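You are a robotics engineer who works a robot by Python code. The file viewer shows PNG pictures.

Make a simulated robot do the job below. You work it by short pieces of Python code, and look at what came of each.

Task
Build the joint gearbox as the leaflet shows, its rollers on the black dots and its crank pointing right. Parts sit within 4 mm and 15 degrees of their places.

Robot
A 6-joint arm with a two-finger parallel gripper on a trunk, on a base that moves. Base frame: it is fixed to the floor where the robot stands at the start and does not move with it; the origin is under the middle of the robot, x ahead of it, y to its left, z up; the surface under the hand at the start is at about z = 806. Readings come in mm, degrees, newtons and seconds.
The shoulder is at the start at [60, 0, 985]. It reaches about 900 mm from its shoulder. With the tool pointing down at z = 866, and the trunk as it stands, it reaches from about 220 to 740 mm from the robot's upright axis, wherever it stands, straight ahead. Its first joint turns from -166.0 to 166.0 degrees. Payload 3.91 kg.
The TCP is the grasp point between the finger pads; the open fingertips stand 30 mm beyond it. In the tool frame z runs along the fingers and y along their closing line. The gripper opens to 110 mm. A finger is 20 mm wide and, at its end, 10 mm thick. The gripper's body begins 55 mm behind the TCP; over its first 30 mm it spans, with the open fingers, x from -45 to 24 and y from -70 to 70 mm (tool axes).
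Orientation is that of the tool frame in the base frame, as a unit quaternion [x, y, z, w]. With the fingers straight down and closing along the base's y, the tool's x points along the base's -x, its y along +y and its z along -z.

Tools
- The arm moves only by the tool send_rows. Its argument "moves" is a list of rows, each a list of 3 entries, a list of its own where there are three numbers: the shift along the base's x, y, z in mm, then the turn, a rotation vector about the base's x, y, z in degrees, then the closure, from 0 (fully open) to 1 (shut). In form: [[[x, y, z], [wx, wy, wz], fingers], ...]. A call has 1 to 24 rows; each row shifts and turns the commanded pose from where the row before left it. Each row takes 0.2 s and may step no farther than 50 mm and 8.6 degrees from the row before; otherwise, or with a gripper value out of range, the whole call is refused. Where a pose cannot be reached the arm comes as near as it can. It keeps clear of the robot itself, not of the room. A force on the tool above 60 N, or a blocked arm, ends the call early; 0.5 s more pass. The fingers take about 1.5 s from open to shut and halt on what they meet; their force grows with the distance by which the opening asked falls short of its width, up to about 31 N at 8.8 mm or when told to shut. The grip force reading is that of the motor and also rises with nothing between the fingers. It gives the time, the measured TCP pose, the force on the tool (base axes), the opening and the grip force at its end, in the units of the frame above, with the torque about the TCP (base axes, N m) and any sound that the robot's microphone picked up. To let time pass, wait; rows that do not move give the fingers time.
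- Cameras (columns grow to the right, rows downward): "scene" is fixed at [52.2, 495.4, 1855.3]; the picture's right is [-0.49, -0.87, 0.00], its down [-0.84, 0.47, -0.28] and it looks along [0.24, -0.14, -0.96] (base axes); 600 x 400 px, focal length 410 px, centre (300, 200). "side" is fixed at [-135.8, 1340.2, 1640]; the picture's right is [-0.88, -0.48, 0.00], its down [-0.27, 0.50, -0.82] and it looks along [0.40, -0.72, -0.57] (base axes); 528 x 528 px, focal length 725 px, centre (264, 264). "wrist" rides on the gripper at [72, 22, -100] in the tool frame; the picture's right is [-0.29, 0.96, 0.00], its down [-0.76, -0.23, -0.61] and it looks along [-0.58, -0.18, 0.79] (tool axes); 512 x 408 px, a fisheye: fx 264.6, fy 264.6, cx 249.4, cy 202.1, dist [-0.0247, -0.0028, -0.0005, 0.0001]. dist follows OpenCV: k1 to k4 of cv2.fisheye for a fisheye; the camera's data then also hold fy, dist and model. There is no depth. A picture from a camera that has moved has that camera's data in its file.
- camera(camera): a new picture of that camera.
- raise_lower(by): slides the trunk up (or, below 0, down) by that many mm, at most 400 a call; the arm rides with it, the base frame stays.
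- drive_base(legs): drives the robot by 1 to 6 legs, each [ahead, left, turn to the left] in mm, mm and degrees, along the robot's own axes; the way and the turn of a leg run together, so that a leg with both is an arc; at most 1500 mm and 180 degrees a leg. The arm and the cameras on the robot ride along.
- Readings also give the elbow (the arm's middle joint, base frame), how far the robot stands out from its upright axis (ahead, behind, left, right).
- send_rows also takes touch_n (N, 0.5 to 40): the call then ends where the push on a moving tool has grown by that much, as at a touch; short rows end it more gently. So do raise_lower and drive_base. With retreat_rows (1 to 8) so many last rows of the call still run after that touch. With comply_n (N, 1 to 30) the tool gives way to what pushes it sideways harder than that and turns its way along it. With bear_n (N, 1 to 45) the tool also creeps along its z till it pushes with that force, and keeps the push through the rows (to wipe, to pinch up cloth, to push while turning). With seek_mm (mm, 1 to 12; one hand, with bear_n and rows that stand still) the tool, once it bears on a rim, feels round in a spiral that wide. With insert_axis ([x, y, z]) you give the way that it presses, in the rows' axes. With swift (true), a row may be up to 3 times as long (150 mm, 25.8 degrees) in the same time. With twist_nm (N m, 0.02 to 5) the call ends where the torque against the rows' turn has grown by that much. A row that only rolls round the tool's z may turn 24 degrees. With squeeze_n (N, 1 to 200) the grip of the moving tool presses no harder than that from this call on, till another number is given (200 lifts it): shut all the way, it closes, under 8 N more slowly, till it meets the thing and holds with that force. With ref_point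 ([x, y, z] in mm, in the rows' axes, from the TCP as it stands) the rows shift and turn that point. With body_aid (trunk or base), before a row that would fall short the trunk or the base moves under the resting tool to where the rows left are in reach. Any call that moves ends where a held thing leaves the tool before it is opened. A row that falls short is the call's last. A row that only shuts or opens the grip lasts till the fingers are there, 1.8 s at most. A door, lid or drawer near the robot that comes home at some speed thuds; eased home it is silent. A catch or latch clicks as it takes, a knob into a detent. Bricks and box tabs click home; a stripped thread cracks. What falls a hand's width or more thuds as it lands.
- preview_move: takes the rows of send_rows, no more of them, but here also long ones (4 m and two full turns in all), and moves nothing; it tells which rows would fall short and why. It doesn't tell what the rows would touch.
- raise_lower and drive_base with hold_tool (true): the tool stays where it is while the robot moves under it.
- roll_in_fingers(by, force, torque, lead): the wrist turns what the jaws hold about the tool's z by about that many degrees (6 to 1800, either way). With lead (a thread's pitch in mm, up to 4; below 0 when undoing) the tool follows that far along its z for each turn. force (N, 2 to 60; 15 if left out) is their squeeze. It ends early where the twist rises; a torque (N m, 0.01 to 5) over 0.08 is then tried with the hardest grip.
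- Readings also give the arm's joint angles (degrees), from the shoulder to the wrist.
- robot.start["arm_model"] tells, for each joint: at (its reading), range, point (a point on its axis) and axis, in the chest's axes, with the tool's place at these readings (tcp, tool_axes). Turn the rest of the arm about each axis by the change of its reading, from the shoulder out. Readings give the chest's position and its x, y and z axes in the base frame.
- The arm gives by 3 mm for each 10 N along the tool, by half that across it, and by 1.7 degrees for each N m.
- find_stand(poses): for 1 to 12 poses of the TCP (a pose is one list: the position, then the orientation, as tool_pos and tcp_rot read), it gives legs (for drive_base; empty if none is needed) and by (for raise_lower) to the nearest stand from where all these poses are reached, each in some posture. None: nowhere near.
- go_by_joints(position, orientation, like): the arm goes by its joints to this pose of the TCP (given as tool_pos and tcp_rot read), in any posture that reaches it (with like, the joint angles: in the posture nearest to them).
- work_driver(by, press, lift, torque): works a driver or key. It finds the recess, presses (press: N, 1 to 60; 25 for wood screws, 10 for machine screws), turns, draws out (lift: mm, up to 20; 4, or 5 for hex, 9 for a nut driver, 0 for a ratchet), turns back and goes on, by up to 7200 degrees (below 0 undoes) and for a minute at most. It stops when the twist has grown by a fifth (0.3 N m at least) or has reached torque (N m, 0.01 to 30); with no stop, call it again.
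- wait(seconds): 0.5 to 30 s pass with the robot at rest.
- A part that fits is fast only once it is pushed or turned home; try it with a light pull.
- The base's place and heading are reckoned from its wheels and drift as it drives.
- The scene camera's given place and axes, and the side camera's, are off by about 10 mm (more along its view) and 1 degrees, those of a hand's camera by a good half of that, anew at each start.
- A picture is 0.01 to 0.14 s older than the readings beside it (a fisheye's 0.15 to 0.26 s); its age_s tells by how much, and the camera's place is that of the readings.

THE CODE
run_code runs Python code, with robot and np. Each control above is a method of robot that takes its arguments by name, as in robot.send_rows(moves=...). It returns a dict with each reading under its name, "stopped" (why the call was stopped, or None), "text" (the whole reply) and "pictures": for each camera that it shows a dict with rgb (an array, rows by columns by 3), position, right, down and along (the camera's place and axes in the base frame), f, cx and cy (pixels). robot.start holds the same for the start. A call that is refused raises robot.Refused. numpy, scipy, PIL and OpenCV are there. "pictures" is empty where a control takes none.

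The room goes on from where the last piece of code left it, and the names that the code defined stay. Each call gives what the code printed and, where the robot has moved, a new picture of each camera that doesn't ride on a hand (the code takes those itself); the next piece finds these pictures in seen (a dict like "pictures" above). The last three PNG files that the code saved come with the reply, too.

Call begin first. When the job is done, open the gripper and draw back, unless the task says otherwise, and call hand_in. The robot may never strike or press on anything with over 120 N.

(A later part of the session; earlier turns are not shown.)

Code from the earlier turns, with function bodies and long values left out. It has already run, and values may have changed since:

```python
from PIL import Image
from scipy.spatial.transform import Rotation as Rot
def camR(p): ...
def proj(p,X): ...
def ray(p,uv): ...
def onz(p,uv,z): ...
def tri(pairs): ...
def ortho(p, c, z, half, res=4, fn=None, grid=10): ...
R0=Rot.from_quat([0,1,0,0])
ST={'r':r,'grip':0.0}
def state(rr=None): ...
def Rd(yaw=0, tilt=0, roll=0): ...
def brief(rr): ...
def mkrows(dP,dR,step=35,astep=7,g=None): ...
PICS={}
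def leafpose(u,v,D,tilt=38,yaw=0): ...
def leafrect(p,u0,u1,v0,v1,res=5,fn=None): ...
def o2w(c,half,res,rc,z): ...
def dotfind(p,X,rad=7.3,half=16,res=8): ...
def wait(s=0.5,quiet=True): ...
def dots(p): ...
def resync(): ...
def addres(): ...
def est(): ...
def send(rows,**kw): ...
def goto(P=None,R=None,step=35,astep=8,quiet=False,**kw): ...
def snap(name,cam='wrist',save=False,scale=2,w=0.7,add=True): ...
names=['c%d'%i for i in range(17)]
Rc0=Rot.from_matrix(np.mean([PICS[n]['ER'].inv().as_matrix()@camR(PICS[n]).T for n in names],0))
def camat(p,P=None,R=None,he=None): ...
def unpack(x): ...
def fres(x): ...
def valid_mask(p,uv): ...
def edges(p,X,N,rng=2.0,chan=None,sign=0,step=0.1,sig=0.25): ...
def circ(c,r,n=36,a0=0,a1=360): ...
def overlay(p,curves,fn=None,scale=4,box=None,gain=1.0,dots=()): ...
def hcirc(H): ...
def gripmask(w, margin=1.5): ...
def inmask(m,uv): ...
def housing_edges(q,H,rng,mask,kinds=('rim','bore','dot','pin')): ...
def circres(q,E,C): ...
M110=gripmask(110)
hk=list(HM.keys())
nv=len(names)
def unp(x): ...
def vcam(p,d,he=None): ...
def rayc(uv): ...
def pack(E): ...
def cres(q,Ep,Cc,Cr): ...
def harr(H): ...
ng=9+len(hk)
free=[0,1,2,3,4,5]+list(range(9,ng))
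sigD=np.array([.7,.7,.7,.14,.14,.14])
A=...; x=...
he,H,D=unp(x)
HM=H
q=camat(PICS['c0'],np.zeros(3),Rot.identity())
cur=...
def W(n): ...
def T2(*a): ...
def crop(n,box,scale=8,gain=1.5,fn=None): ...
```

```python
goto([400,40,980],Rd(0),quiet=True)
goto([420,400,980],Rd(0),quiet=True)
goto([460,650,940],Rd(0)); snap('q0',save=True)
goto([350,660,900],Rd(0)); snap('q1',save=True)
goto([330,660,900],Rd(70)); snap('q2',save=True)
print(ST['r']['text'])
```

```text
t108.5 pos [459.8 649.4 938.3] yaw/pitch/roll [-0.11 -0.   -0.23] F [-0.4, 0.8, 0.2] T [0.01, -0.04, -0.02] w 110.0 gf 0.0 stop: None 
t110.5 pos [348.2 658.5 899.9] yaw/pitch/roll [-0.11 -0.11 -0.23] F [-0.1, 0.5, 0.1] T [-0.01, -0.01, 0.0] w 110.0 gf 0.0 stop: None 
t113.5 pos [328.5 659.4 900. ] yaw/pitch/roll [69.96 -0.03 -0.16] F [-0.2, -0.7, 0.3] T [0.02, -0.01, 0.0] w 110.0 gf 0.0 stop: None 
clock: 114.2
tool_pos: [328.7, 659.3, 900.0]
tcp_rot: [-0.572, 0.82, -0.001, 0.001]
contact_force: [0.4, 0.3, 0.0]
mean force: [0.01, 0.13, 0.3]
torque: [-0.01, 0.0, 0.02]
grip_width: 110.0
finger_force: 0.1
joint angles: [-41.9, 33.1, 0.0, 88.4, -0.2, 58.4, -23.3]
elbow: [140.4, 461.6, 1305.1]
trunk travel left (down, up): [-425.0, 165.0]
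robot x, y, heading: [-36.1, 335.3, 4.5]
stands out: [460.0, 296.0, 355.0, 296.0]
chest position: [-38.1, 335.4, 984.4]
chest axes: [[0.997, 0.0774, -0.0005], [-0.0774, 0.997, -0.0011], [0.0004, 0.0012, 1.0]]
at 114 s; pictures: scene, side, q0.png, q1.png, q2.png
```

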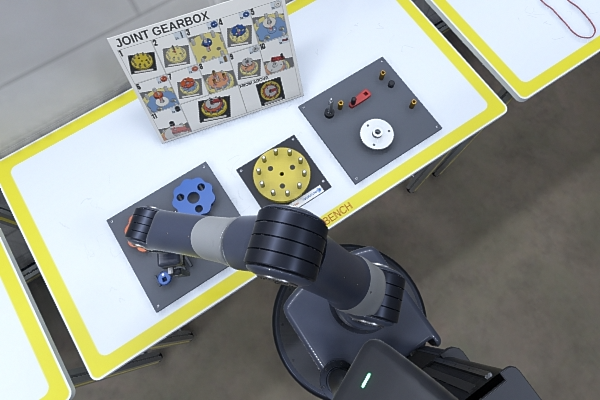

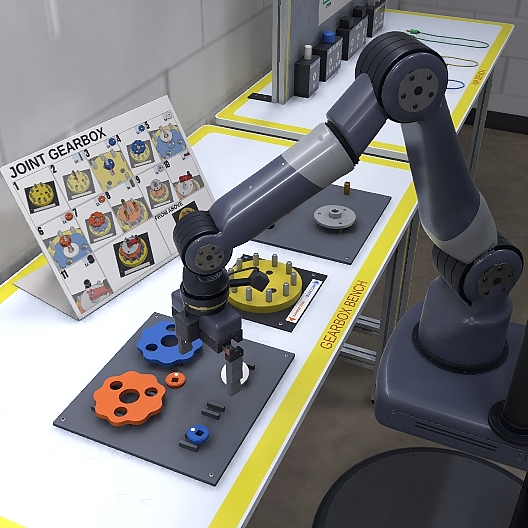

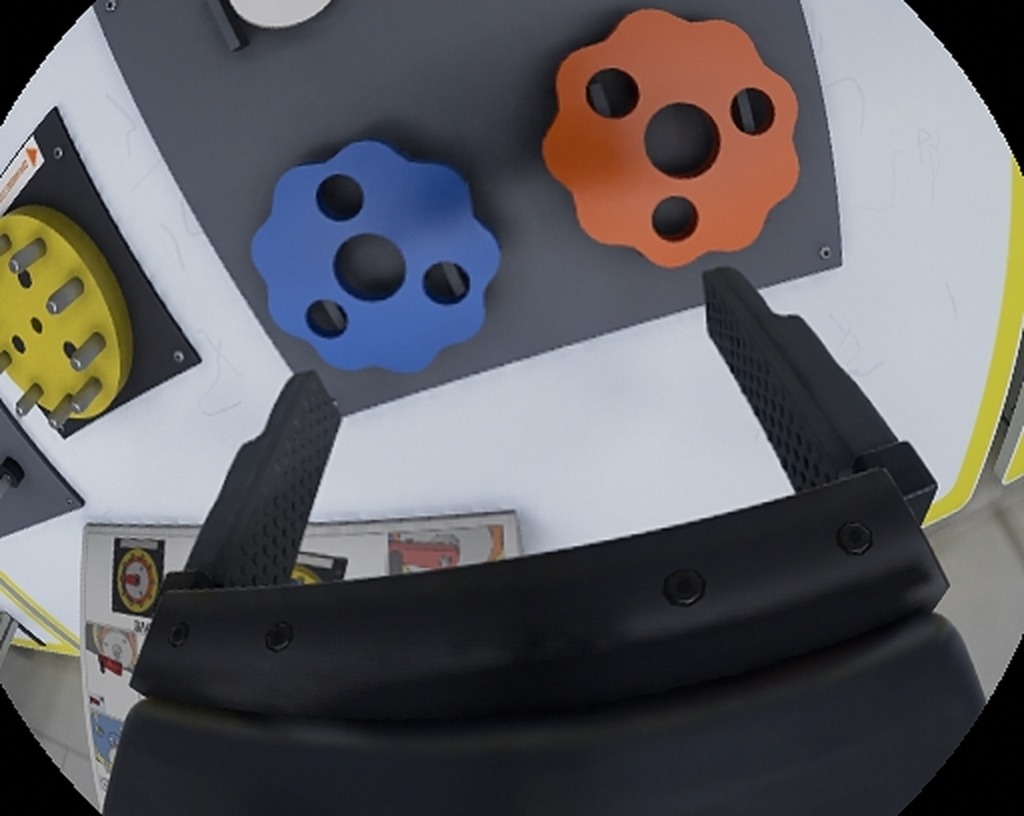

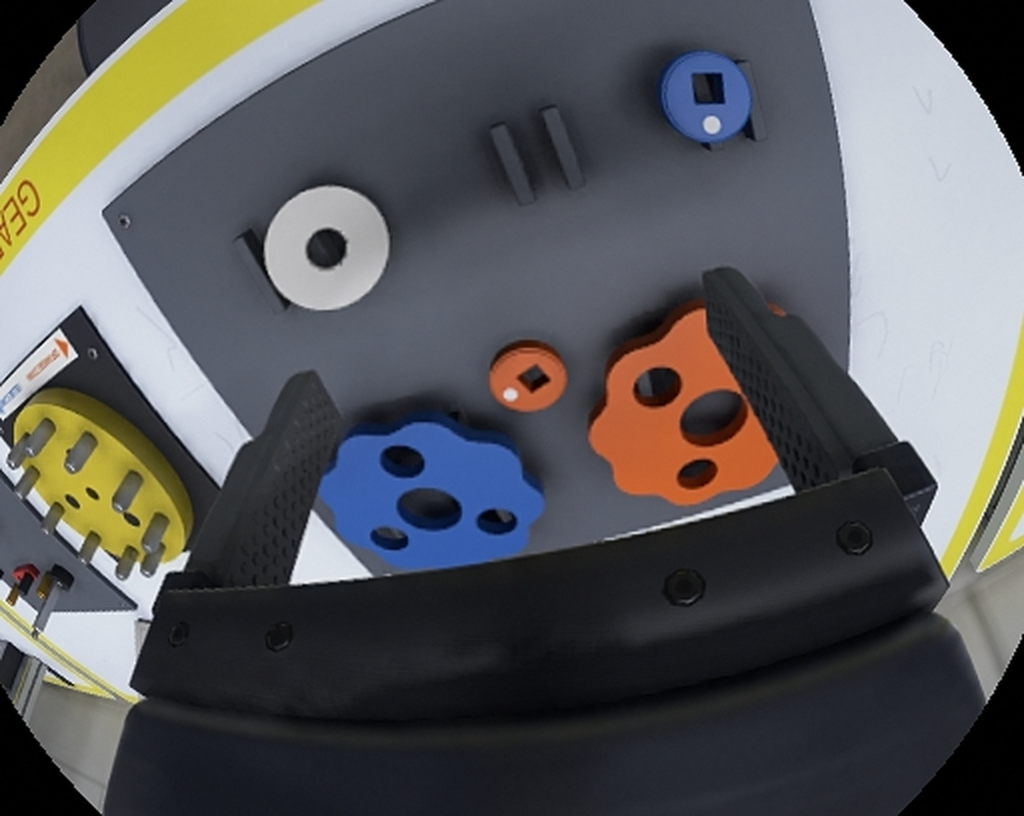

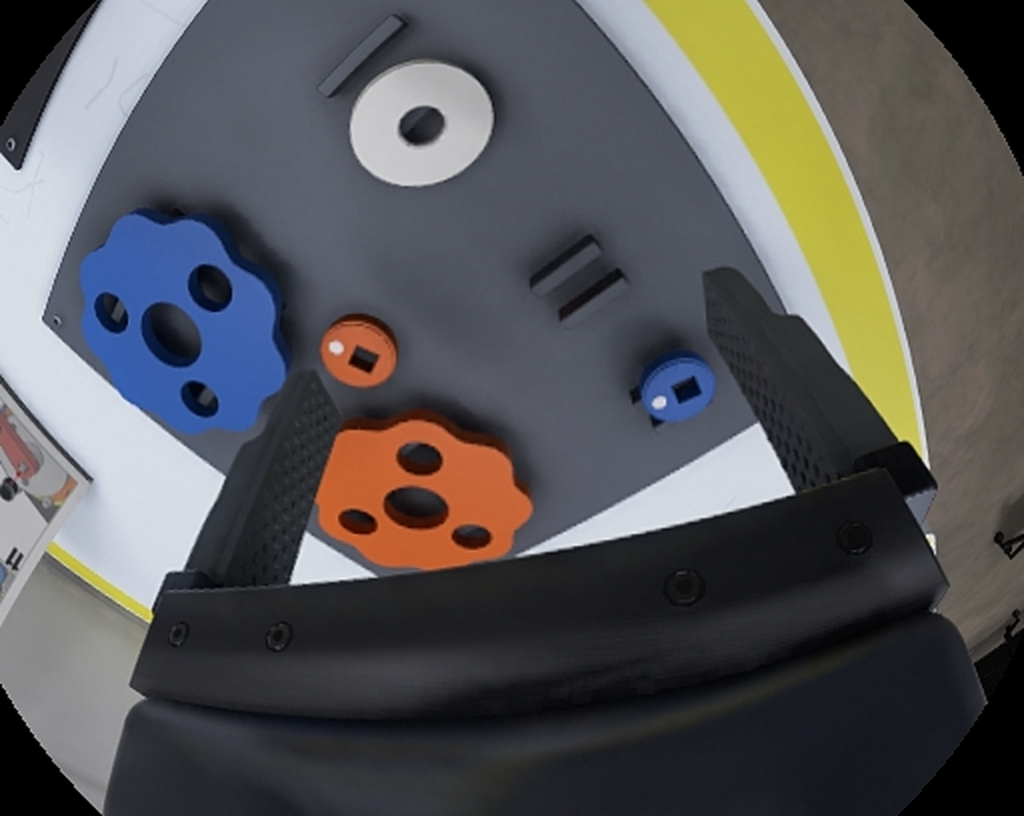

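```python
print('ocam dot',T2('q1',511,394,'q2',336,348))
print('bcam dot',T2('q1',712,124,'q2',659,402))
print('washer',T2('q1',326,247,'q2',421,125))
print('blue c',T2('q0',369,266,'q1',429,508,'q2',171,333))
print('orange c',T2('q0',682,140,'q2',415,506))
print('screw',T2('q0',111,6,'q1',124,221))
goto([400,660,900],Rd(70)); snap('q3',save=True)
print('ocam dot predicted in q3',proj(W('q3'),T2('q1',511,394,'q2',336,348)[0])*2)
ortho(W('q1'),(360,665),818,(110,130),5,'o.png');
ortho(W('q0'),(440,660),826,(90,140),5,'o2.png');
```

```text
ocam dot (array([405.14, 646.3 , 816.11]), [0.08465004090538432, 0.08679559836091642])
bcam dot (array([310.32, 738.79, 828.01]), [0.7374909860427975, 0.5849665615367134])
washer (array([320.76, 600.52, 818.7 ]), [0.22939945072256185, 0.2626761420940411])
blue c (array([454.34, 590.73, 824.93]), [0.5590360173310858, 0.5931933487708166, 0.18099731811666214])
orange c (array([434.76, 730.17, 824.39]), [0.3479835950572069, 0.30827193084839133])
screw (array([274.01, 510.05, 808.8 ]), [0.7550103039747925, 0.8391603037015088])
t115.3 pos [402.2 658.6 897. ] yaw/pitch/roll [69.8   0.07 -0.09] F [0.0, 0.8, 0.5] T [0.01, -0.04, 0.06] w 110.0 gf 0.0 stop: None 
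ocam dot predicted in q3 [471.73 246.82]
at 116 s; pictures: scene, side, q3.png, o.png, o2.png
```

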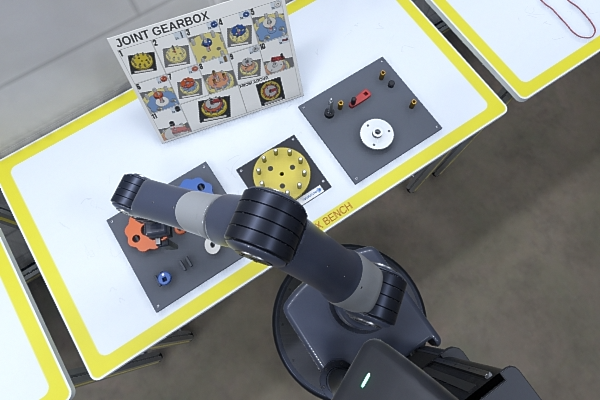

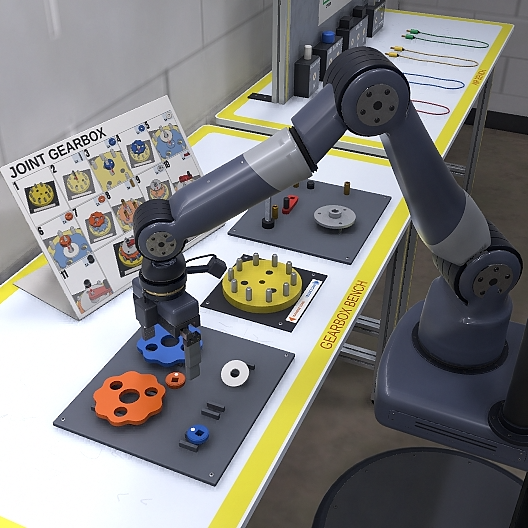

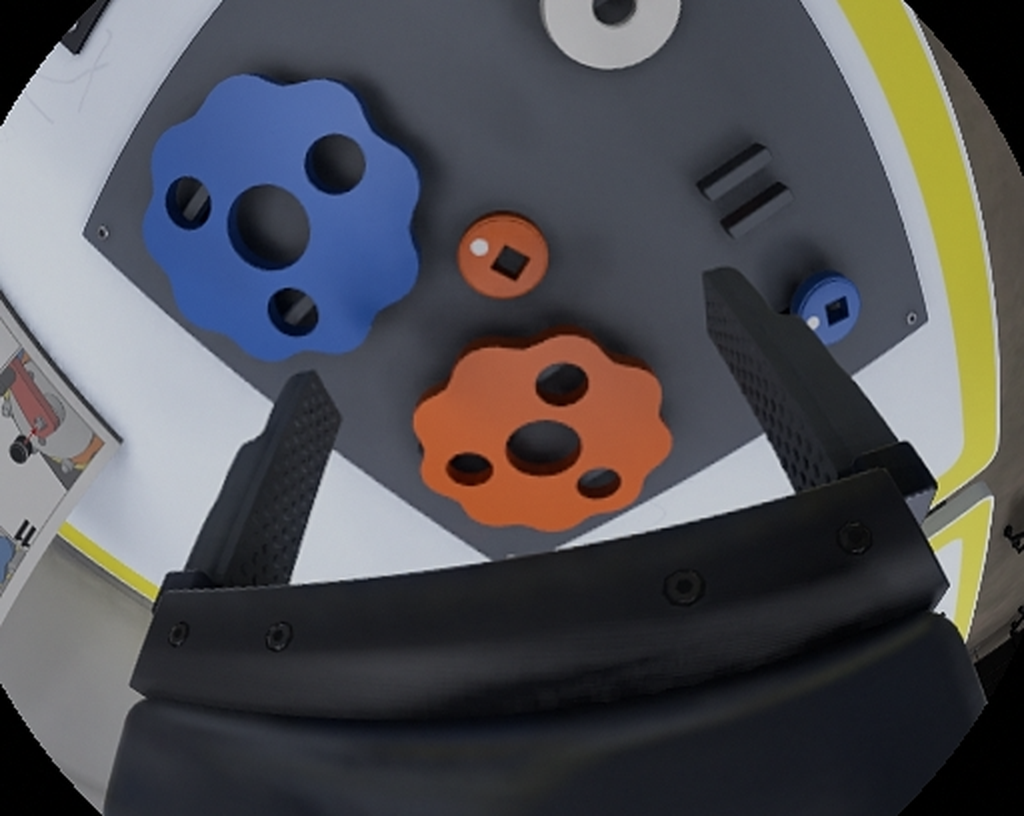

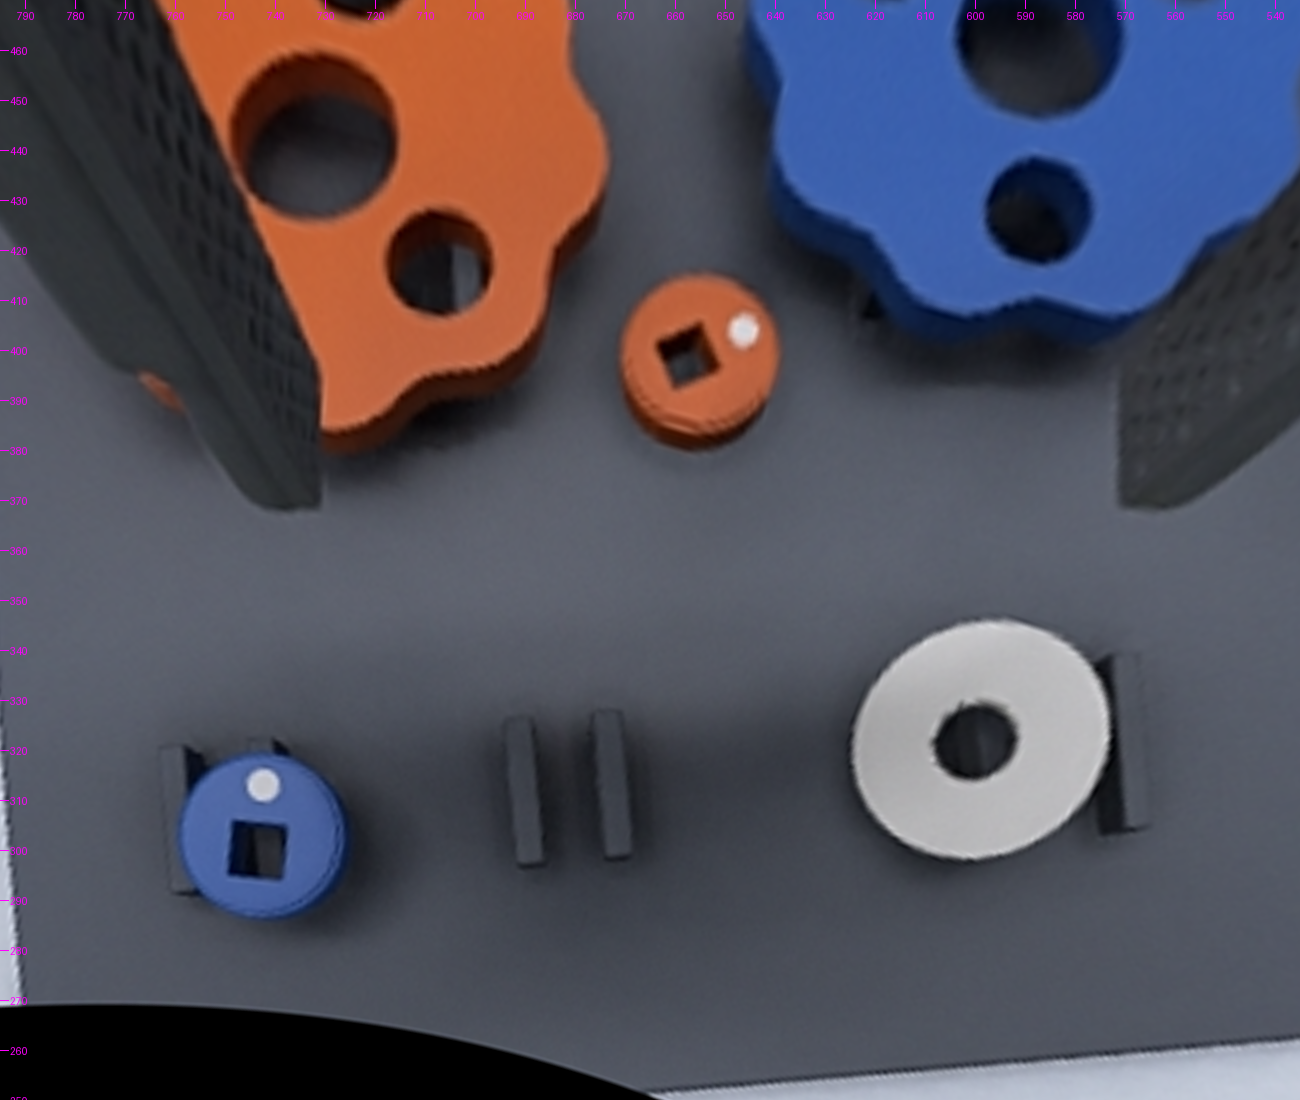

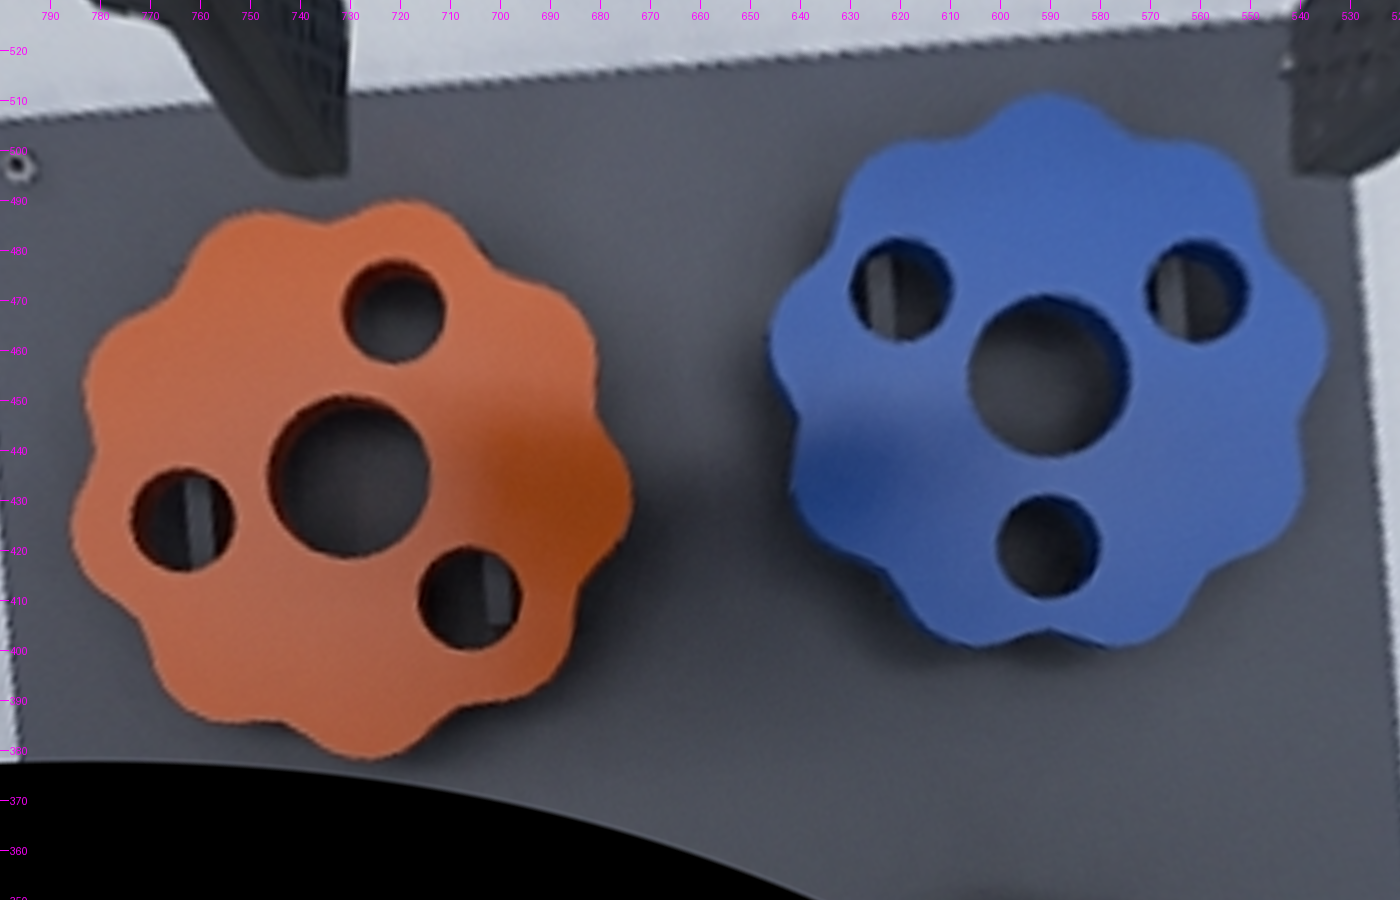

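```python
NOM_T=np.array([71.3,21.8,-98.6])
allp=[p for p in PICS.values() if 'EP' in p]
NOM_T=np.mean([p['ER'].inv().apply(p['position']-p['EP']) for p in allp],0); print(NOM_T)
def fuse(p,wc=0.3):
    # blend commanded pose, tool reading and camera reading
    Rcam=Rot.from_matrix(camR(p).T)*Rc0.inv(); 
    d1=(p['R']*p['ER'].inv()).as_rotvec(); d2=(Rcam*p['ER'].inv()).as_rotvec()
    R=Rot.from_rotvec((d1+d2)*(1-wc)/2)*p['ER']
    Pc=p['position']-R.apply(NOM_T)
    return wc*p['EP']+(1-wc)/2*(p['P']+Pc),R
for i,n in enumerate(names):
    P,R=fuse(PICS[n]); print(P-PICS[n]['EP']-D[i,:3],np.degrees((R*PICS[n]['ER'].inv()).as_rotvec())-D[i,3:])
def W(n):
    p=PICS[n]
    if 'VP' in p: return camat(p,p['VP'],p['VR'])
    return camat(p,*fuse(p))
def grip(w=None,g=None,n=1,**kw):
    if g is None: g=1-w/110
    rr=send([[[0,0,0],[0,0,0],g]]*n,**kw); return rr
goto([400,600,950],Rd(4.5),quiet=True)
goto([399.5,385,900],Rd(4.5))
brief(grip(g=1.0))
goto([399.5,385,862],Rd(4.5)); snap('z0',save=True)
rr=send([[[0,0,-0.8],[0,0,0],1.0]]*18,touch_n=2.5); print(rr['text'])
p=snap('z1'); brief(ST['r']); print(ST['r'].get('mean force'),p['position'])
```

```text
[ 71.15  21.82 -98.47]
[-0.03 -0.38 -0.32] [-0.04 -0.03  0.05]
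[0.42 0.47 0.32] [-0.05  0.05  0.04]
[-0.   -0.3  -0.63] [-0.11  0.03  0.04]
[0.55 0.16 0.03] [-0.05 -0.12  0.06]
[1.23 0.9  0.88] [-0.03 -0.12 -0.23]
[ 0.1  -0.22  0.12] [-0.1   0.01  0.05]
[0.36 0.06 0.37] [-0.03 -0.02  0.03]
[0.67 0.18 0.99] [-0.11 -0.01 -0.  ]
[ 0.42  0.01 -0.61] [-0.1   0.09  0.  ]
[-0.23 -0.25 -0.24] [-0.07 -0.05 -0.02]
[-0.62  0.13 -0.06] [-0.04 -0.05 -0.01]
[-0.29  0.4  -0.15] [-0.03 -0.07 -0.03]
[-0.02  0.33 -0.38] [-0.12  0.02  0.01]
[0.02 0.22 0.13] [-0.03 -0.01 -0.04]
[ 0.72 -0.14 -0.16] [-0.09  0.08  0.01]
[-0.43  0.52  0.13] [-0.06  0.12  0.01]
[ 0.27  0.11 -0.03] [-0.03  0.03  0.06]
t120.0 pos [400.5 384.6 900.3] yaw/pitch/roll [ 4.47 -0.22 -0.24] F [-0.2, 0.2, -0.3] T [-0.03, 0.0, 0.0] w 110.0 gf 0.0 stop: None 
t121.7 pos [401.  385.8 900.3] yaw/pitch/roll [ 4.59 -0.1  -0.35] F [0.4, -0.3, -0.9] T [-0.02, 0.0, -0.01] w 0.0 gf 21.1 stop: None 
t122.5 pos [400.6 385.  863.9] yaw/pitch/roll [ 4.59 -0.1  -0.35] F [0.0, 0.7, 0.0] T [-0.02, 0.01, 0.01] w 0.0 gf 21.1 stop: None 
clock: 127.5
tool_pos: [400.4, 383.0, 851.1]
tcp_rot: [-0.04, 0.999, -0.002, 0.001]
contact_force: [0.6, 1.2, 0.9]
torque: [0.06, 0.02, -0.05]
grip_width: 0.0
finger_force: 21.0
joint angles: [-2.6, 31.1, 0.0, 103.4, -0.2, 45.5, 2.6]
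elbow: [179.4, 357.7, 1314.0]
joints allow a turn about the tool's z of: [170.0, -170.0]
trunk travel left (down, up): [-425.0, 165.0]
robot x, y, heading: [-36.1, 335.3, 4.5]
stands out: [489.0, 296.0, 296.0, 296.0]
chest position: [-38.3, 333.1, 984.8]
chest axes: [[0.997, 0.0775, -0.0006], [-0.0775, 0.997, -0.0006], [0.0005, 0.0006, 1.0]]
stopped in row 18: the force on the tool changed by as much as was asked; the commanded pose now lies on the row's line, as far along as the tool got
t128.2 pos [400.4 383.  851.1] yaw/pitch/roll [ 4.59 -0.11 -0.23] F [-0.1, 1.8, 0.6] T [0.01, -0.02, 0.01] w 0.0 gf 21.3 stop: None 
[0.34, 1.39, 1.32] [327.6 400.2 947.7]
at 128 s; pictures: scene, side, z0.png
```

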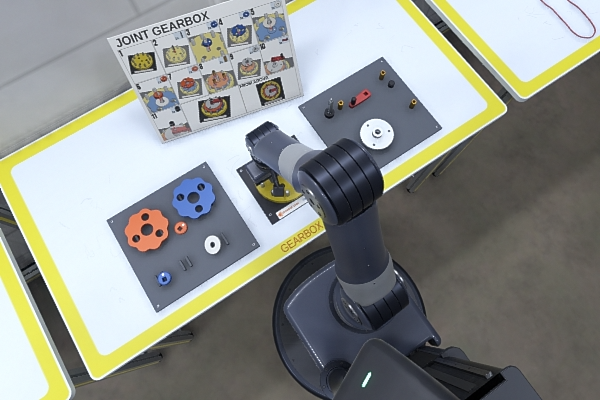

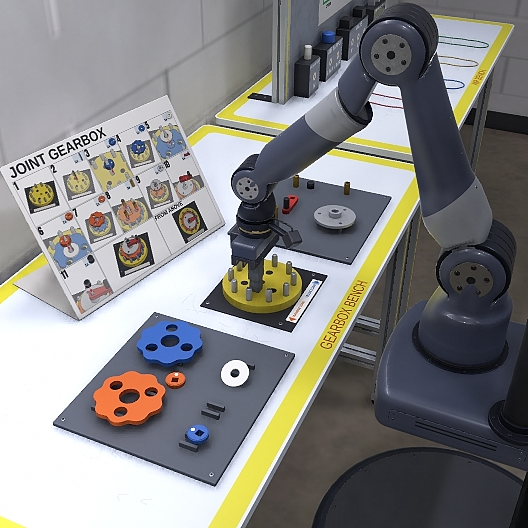

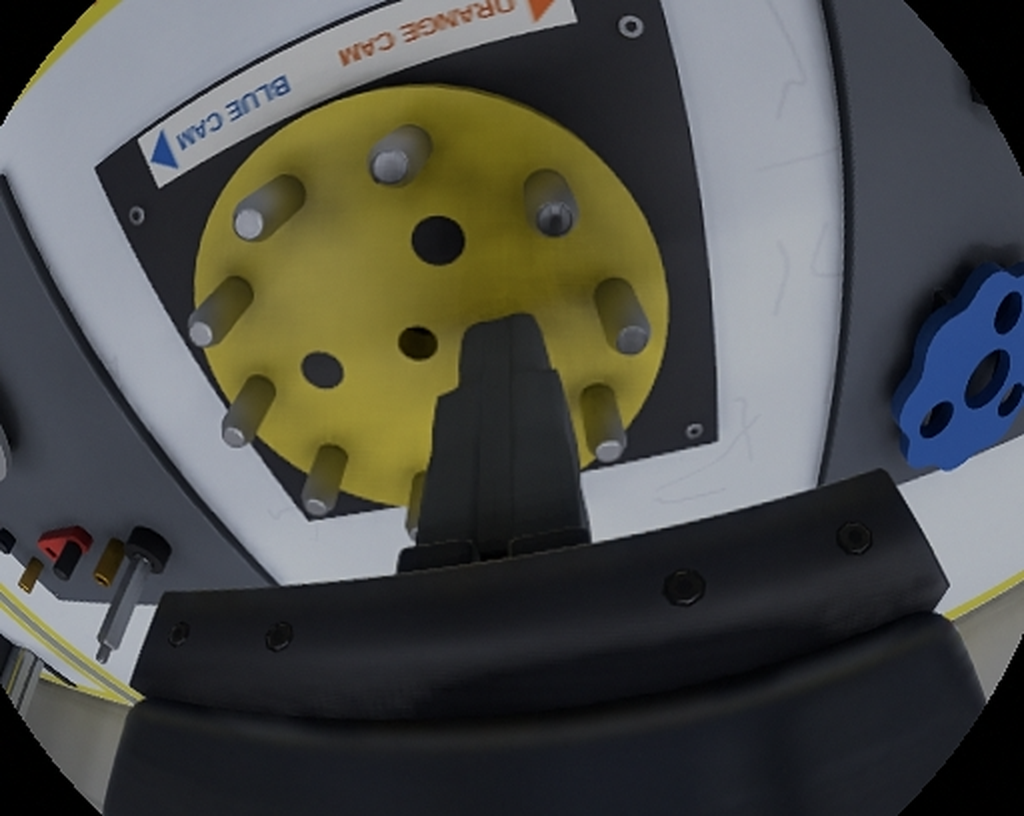

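```python
goto(np.array(est()[0])+[0,0,10])
def runBA(x,pr):
    for outer in range(2):
        he,H,D=unp(x)
        EP=[pack(housing_edges(vcam(PICS[n],D[i],he),H,1.2,M110)) for i,n in enumerate(names)]
        def rv(x,i):
            he,H,D=unp(x); return cres(vcam(PICS[names[i]],D[i],he),EP[i],*harr(H))
        D0_=np.array([np.r_[fuse(PICS[n])[0]-PICS[n]['EP'],np.degrees((fuse(PICS[n])[1]*PICS[n]['ER'].inv()).as_rotvec())] for n in names])
        for it in range(4):
            A=np.zeros((len(x),len(x))); b=np.zeros(len(x)); allr=[]
            for i in range(nv):
                r0=rv(x,i); allr.append(r0); idx=free+list(range(ng+6*i,ng+6*i+6)); J=[]
                for j in idx:
                    y=x.copy(); y[j]+=1e-4; J.append((rv(y,i)-r0)/1e-4)
                J=np.array(J).T; w=1/0.4**2/(1+(r0/0.25)**2)
                A[np.ix_(idx,idx)]+=J.T@(J*w[:,None]); b[idx]+=J.T@(w*r0)
            wp=np.r_[np.zeros(6),1e6,1e6,1e6,np.zeros(len(hk)),np.tile(1/np.array([.45,.45,.45,.09,.09,.09])**2,nv)]
            x0=np.r_[np.zeros(ng),D0_.ravel()]
            for j,(v,s) in pr.items(): wp[j]=1/s**2; x0[j]=v
            A+=np.diag(wp); b+=wp*(x-x0); dx=-np.linalg.solve(A,b); x=x+dx
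    he,H,D=unp(x); print(x[:6],he['t'],{k:round(float(v),2) for k,v in H.items()},'sd',np.sqrt(np.diag(np.linalg.inv(A)))[:ng],'chi',np.std(D-D0_,0))
    return x
def pnp(n,kinds=('rim','bore','dot','pin'),mask=None,verbose=True,rngs=(3,1.5,1.0)):
    p=PICS[n]; P0,R0_=fuse(p); d=np.zeros(6); Cc,Cr=harr(HM)
    m=gripmask(p['w']); 
    if mask is not None: m=m|mask
    cam=lambda d: camat(p,P0+d[:3],Rot.from_rotvec(np.radians(d[3:]))*R0_)
    wp=1/np.array([.7,.7,.7,.1,.1,.1])**2
    for rng in rngs:
        Ep=pack(housing_edges(cam(d),HM,rng,m,kinds))
        for it in range(4):
            r0=cres(cam(d),Ep,Cc,Cr); J=np.array([(cres(cam(d+1e-4*np.eye(6)[j]),Ep,Cc,Cr)-r0)/1e-4 for j in range(6)]).T
            w=1/0.4**2/(1+(r0/(0.25*rng))**2)
            d=d-np.linalg.solve(J.T@(J*w[:,None])+np.diag(wp),J.T@(w*r0)+wp*d)
    p['VP']=P0+d[:3]; p['VR']=Rot.from_rotvec(np.radians(d[3:]))*R0_
    if verbose: print(n,'pnp',p['VP'],(p['VR']*R0.inv()).as_euler('ZYX',degrees=True),'d',d,'n',len(r0),'med %.2f'%np.median(np.abs(r0)))
    return p['VP'],p['VR']
xa=runBA(x,{}); HE,HM,_=unp(xa); pnp('z1'); pnp('z0')
xb=runBA(xa,{9+hk.index('Rd'):(34,0.01)}); HE,HM,_=unp(xb); pnp('z1'); pnp('z0');
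```

```text
t128.9 pos [398.6 383.5 860.7] yaw/pitch/roll [ 4.59 -0.1  -0.35] F [0.5, -0.4, -1.2] T [0.01, 0.03, 0.0] w 0.0 gf 21.7 stop: None 
[ 2.16 -1.9   4.59 -0.44  0.24 -0.5 ] [ 72.99  19.75 -93.96] {'x': 402.05, 'y': 356.89, 'z': 822.01, 'ph': -85.57, 'Rd': 33.85, 'rd': 7.25, 'Rr': 75.64, 'rb': 5.93, 'Rp': 59.72, 'hp': 24.84, 'rt': 3.63} sd [0.26 0.23 0.71 0.04 0.09 0.13 0.   0.   0.   0.13 0.13 0.93 0.15 0.11 0.03 0.24 0.03 0.19 0.11 0.02] chi [0.3  0.26 0.35 0.04 0.04 0.05]
z1 pnp [400.4  383.75 850.64] [ 4.52 -0.08 -0.15] d [-0.02  0.44  0.13  0.02  0.02 -0.08] n 182 med 0.10
z0 pnp [401.19 384.53 863.52] [ 4.52 -0.03 -0.21] d [ 0.57 -0.47  0.14 -0.02  0.02 -0.05] n 200 med 0.09
[ 2.4  -1.82  4.56 -0.44  0.24 -0.5 ] [ 73.24  19.83 -93.99] {'x': 402.05, 'y': 356.88, 'z': 821.22, 'ph': -85.57, 'Rd': 34.0, 'rd': 7.28, 'Rr': 75.96, 'rb': 5.95, 'Rp': 59.97, 'hp': 24.95, 'rt': 3.64} sd [0.18 0.22 0.71 0.04 0.09 0.13 0.   0.   0.   0.13 0.13 0.71 0.15 0.01 0.01 0.05 0.03 0.05 0.07 0.01] chi [0.28 0.26 0.34 0.04 0.04 0.05]
z1 pnp [400.32 383.85 850.34] [ 4.52 -0.08 -0.15] d [-0.1   0.54 -0.17  0.02  0.02 -0.08] n 184 med 0.10
z0 pnp [401.12 384.64 863.27] [ 4.52 -0.03 -0.22] d [ 0.5  -0.36 -0.11 -0.02  0.02 -0.05] n 202 med 0.09
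at 129 s; pictures: scene, side
```

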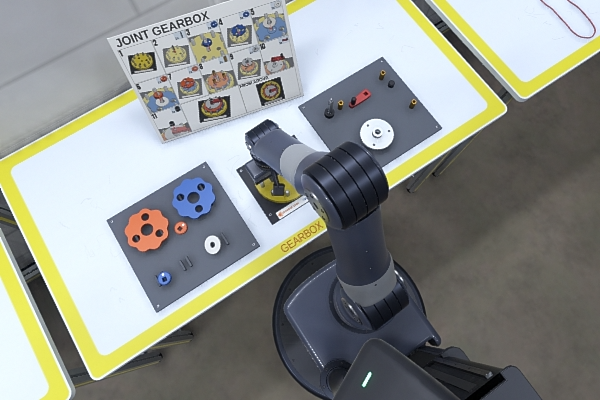

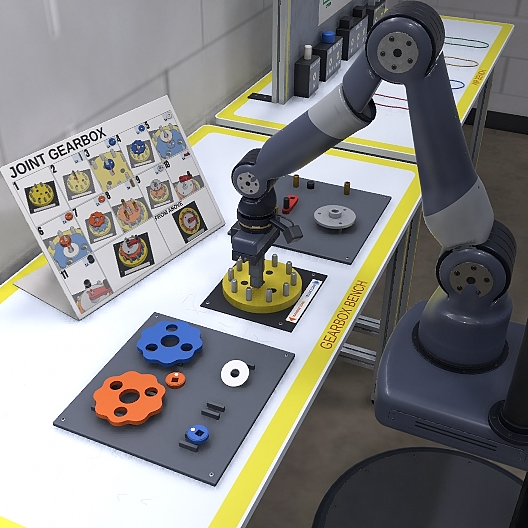

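```python
HE['t']=HE['t']+[0,0,0.9]; HM['z']-=0.9
HCEN=np.array([HM['x'],HM['y'],HM['z']]); print(HCEN)
goto([402,357,885],Rd(4.43)); brief(grip(w=60))
snap('t'); Pp,_=pnp('t',verbose=False)
for d in ([0,0,0],[0.5,0,0],[0.5,0,0],[-0.5,0,0],[0,1,0],[0,-1,0],[0,0,5],[0,0,5],[0,0,-5],[0,0,-5],[0,0,30],[0,0,-30],[-0.5,0,0]):
    send([[d,[0,0,0],ST['grip']]]); p=snap('t'); P,R=pnp('t',verbose=False)
    print(d,'moved',P-Pp,'vs cmd',P-p['CP'],'ypr',(R*R0.inv()).as_euler('ZYX',degrees=True),'reading',p['P']-P); Pp=P
```

```text
[402.05 356.88 820.32]
t129.7 pos [400.2 357.8 885.5] yaw/pitch/roll [ 4.59 -0.11 -0.23] F [-0.7, -0.2, 0.0] T [0.01, 0.01, 0.01] w 0.0 gf 21.6 stop: None 
t130.9 pos [401.1 358.7 883.2] yaw/pitch/roll [ 4.47 -0.    0.11] F [-0.6, -0.3, -0.4] T [0.01, -0.01, 0.02] w 60.2 gf 0.1 stop: None 
[0, 0, 0] moved [ 0.    0.01 -0.  ] vs cmd [-0.31  1.26 -1.89] ypr [ 4.49 -0.12  0.19] reading [-0.59  0.44  0.19]
[0.5, 0, 0] moved [ 0.  0. -0.] vs cmd [-0.8   1.26 -1.9 ] ypr [ 4.49 -0.12  0.19] reading [-0.6   0.44  0.2 ]
[0.5, 0, 0] moved [-0.01 -0.01 -0.  ] vs cmd [-1.31  1.25 -1.9 ] ypr [ 4.49 -0.11  0.19] reading [-0.59  0.45  0.2 ]
[-0.5, 0, 0] moved [-0.01 -0.45  0.6 ] vs cmd [-0.82  0.8  -1.3 ] ypr [ 4.47 -0.1   0.18] reading [ 0.42 -0.7  -0.2 ]
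[0, 1, 0] moved [-0.46  0.89 -0.46] vs cmd [-1.28  0.69 -1.76] ypr [ 4.5  -0.13  0.19] reading [-0.12 -0.19 -0.14]
[0, -1, 0] moved [ 0.03 -0.76  0.49] vs cmd [-1.25  0.93 -1.26] ypr [ 4.48 -0.13  0.21] reading [ 0.55 -1.33 -0.04]
[0, 0, 5] moved [-0.43  0.24  5.23] vs cmd [-1.68  1.17 -1.04] ypr [ 4.48 -0.13  0.2 ] reading [-0.32 -0.77 -0.46]
[0, 0, 5] moved [0.68 0.64 4.41] vs cmd [-0.99  1.81 -1.62] ypr [ 4.5  -0.11  0.19] reading [-0.71  0.39  0.52]
[0, 0, -5] moved [ 0.54 -0.03 -5.2 ] vs cmd [-0.45  1.78 -1.82] ypr [ 4.49 -0.11  0.17] reading [0.55 0.72 0.62]
[0, 0, -5] moved [-0.92 -0.02 -4.43] vs cmd [-1.37  1.76 -1.25] ypr [ 4.53 -0.12  0.2 ] reading [-0.73  0.44  0.05]
[0, 0, 30] moved [ 0.75 -0.5  29.9 ] vs cmd [-0.62  1.26 -1.35] ypr [ 4.48 -0.08  0.21] reading [-0.28 -0.46  0.35]
[0, 0, -30] moved [ -0.02   1.76 -30.42] vs cmd [-0.64  3.02 -1.77] ypr [ 4.47 -0.14  0.19] reading [-0.16 -0.52 -0.43]
[-0.5, 0, 0] moved [-0.01 -0.01 -0.01] vs cmd [-0.15  3.01 -1.78] ypr [ 4.48 -0.16  0.2 ] reading [-1.25 -0.21 -0.72]
at 147 s; pictures: scene, side
```

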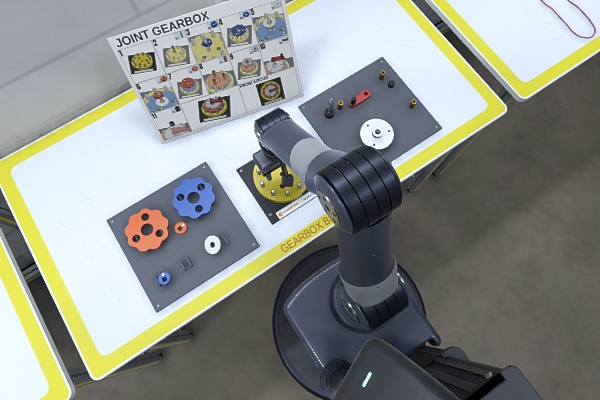

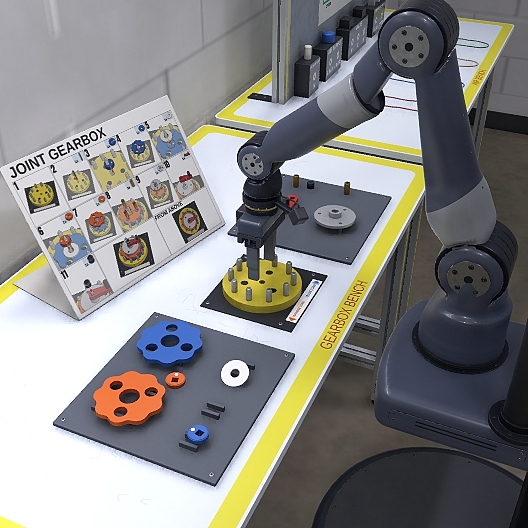

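```python
goto([430,300,960],Rd(0),quiet=True); grip(w=60)
goto([500,153,935],Rd(0)); snap('s0')
goto([520,153,940],Rd(0,-22)); snap('s1')
goto([500,153,935],Rd(-70)); snap('s2')
ims=[]
for n in('s0','s1','s2'):
    ims.append(ortho(W(n),(500,153),878,22,14))
Image.fromarray(np.hstack(ims)).save('o.png')
ims=[]
for n in('s0','s1','s2'):
    ims.append(np.clip(ortho(W(n),(500,153),818,22,14)*1.7,0,255).astype(np.uint8))
Image.fromarray(np.hstack(ims)).save('o2.png')
```

```text
t150.6 pos [500.8 154.  935.2] yaw/pitch/roll [ 0.11  0.23 -0.11] F [-0.7, 0.2, 0.4] T [0.03, 0.01, 0.02] w 60.2 gf 0.0 stop: None 
t153.0 pos [521.3 150.7 938.8] yaw/pitch/roll [-0.24 21.9  -0.05] F [-0.8, 0.3, 0.4] T [-0.01, 0.0, 0.0] w 60.2 gf 0.1 stop: None 
t156.1 pos [500.2 152.2 935.3] yaw/pitch/roll [-70.37   0.     0.  ] F [0.8, 0.6, 0.3] T [0.01, 0.01, 0.04] w 60.2 gf 0.0 stop: None
at 157 s; pictures: scene, side, o.png, o2.png
```

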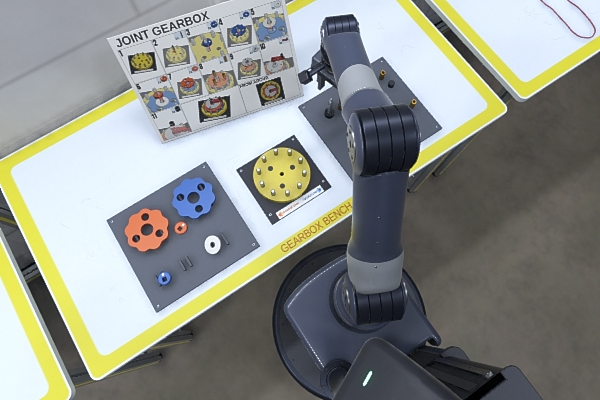

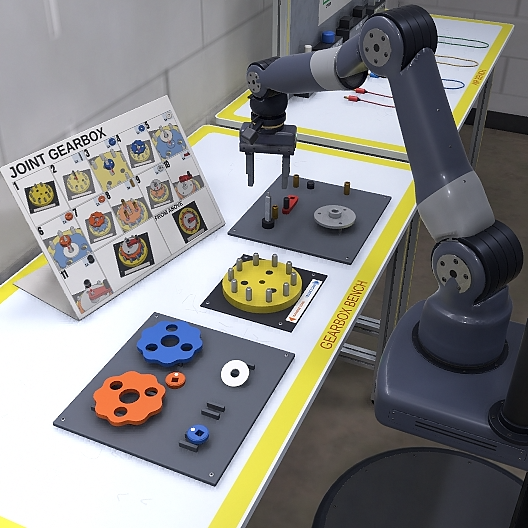

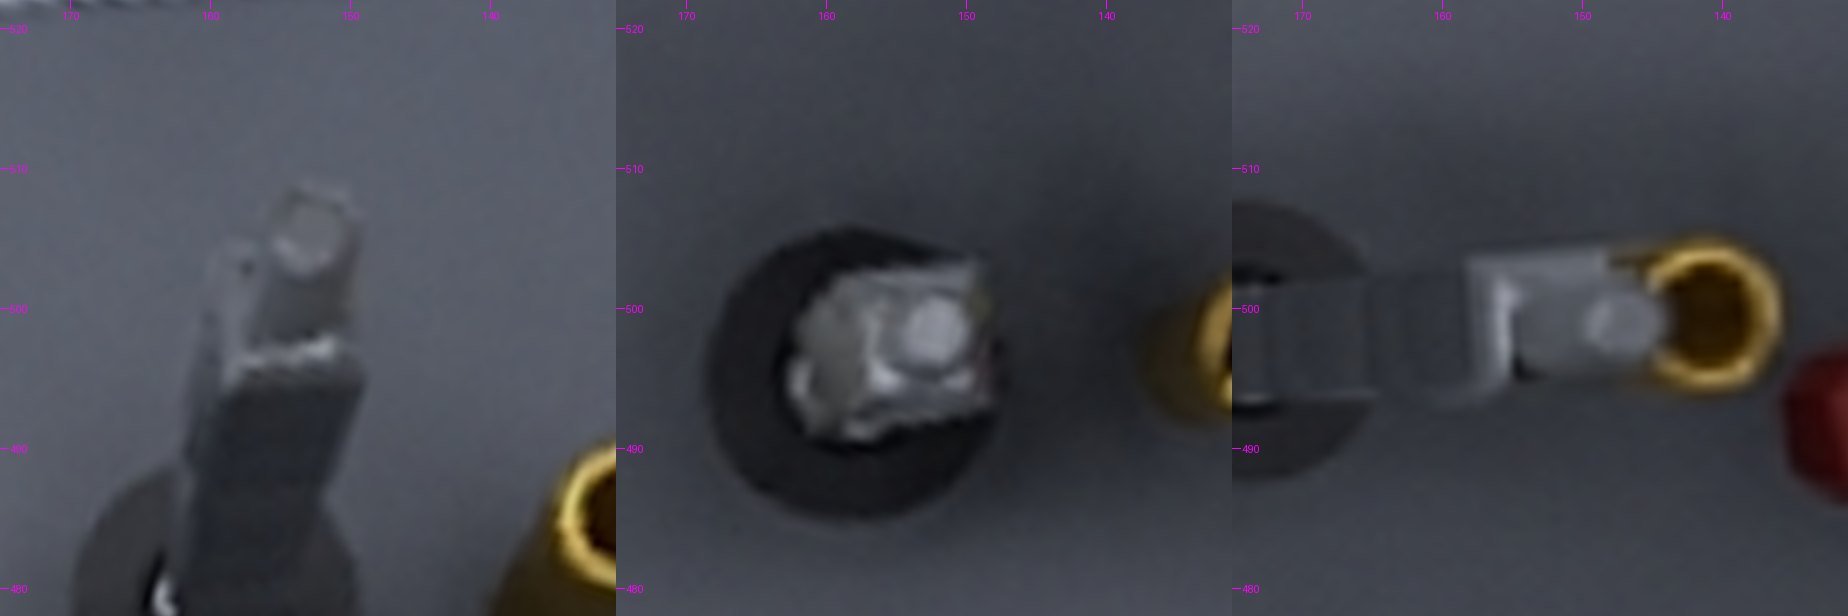

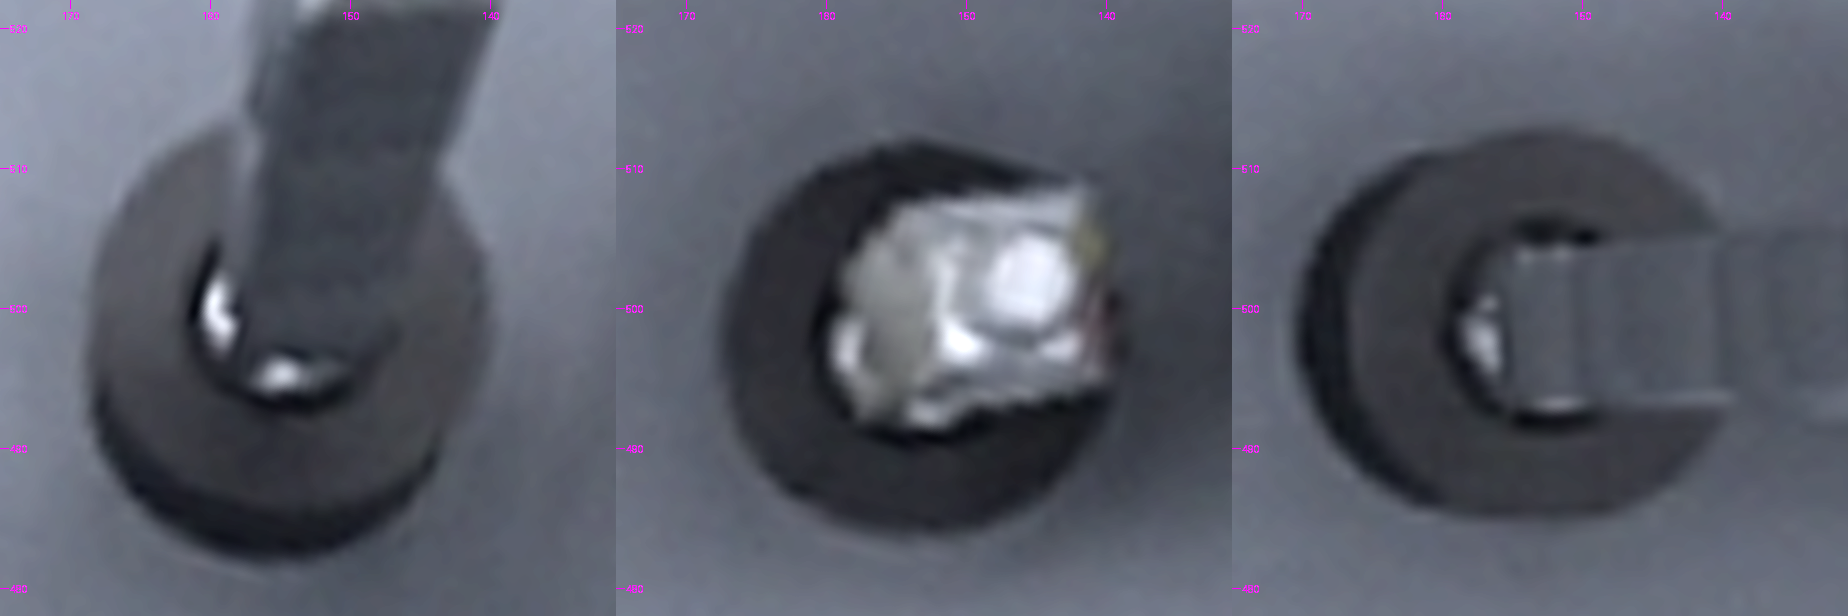

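```python
def TO(*a):  # name,(x,y,z) as read in top views
    return tri([(W(a[i]),proj(W(a[i]),np.array(a[i+1],float))) for i in range(0,len(a),2)])
print('tip',TO('s0',(505.4,153,878),'s1',(498.4,152.1,878),'s2',(498.8,147.3,878)))
print('stand',TO('s0',(499.7,154.3,818),'s1',(497.7,153.3,818),'s2',(499,152.3,818)))
goto([499,153.5,935],Rd(4.5)); grip(w=40)
goto([499,153.5,883],Rd(4.5),step=15,touch_n=5); snap('s3',save=True)
print(fuse(PICS['s3'])[0])
```

```text
tip (array([498.12, 154.32, 891.51]), [0.9302242465154674, 1.4309039603950429, 0.6467662728787232])
stand (array([498.18, 154.12, 822.63]), [0.7235593642723811, 0.9355079907757036, 0.9025743160678344])
t159.2 pos [499.1 153.  935.1] yaw/pitch/roll [ 4.7  -0.01  0.23] F [-0.3, 0.4, 0.3] T [-0.01, 0.01, -0.01] w 60.2 gf 0.1 stop: None 
t162.3 pos [500.  154.2 882. ] yaw/pitch/roll [ 4.7  -0.01  0.23] F [0.2, -0.2, -0.5] T [-0.03, 0.01, -0.02] w 40.0 gf 0.1 stop: None 
[499.77 153.55 882.87]
at 163 s; pictures: scene, side, s3.png
```

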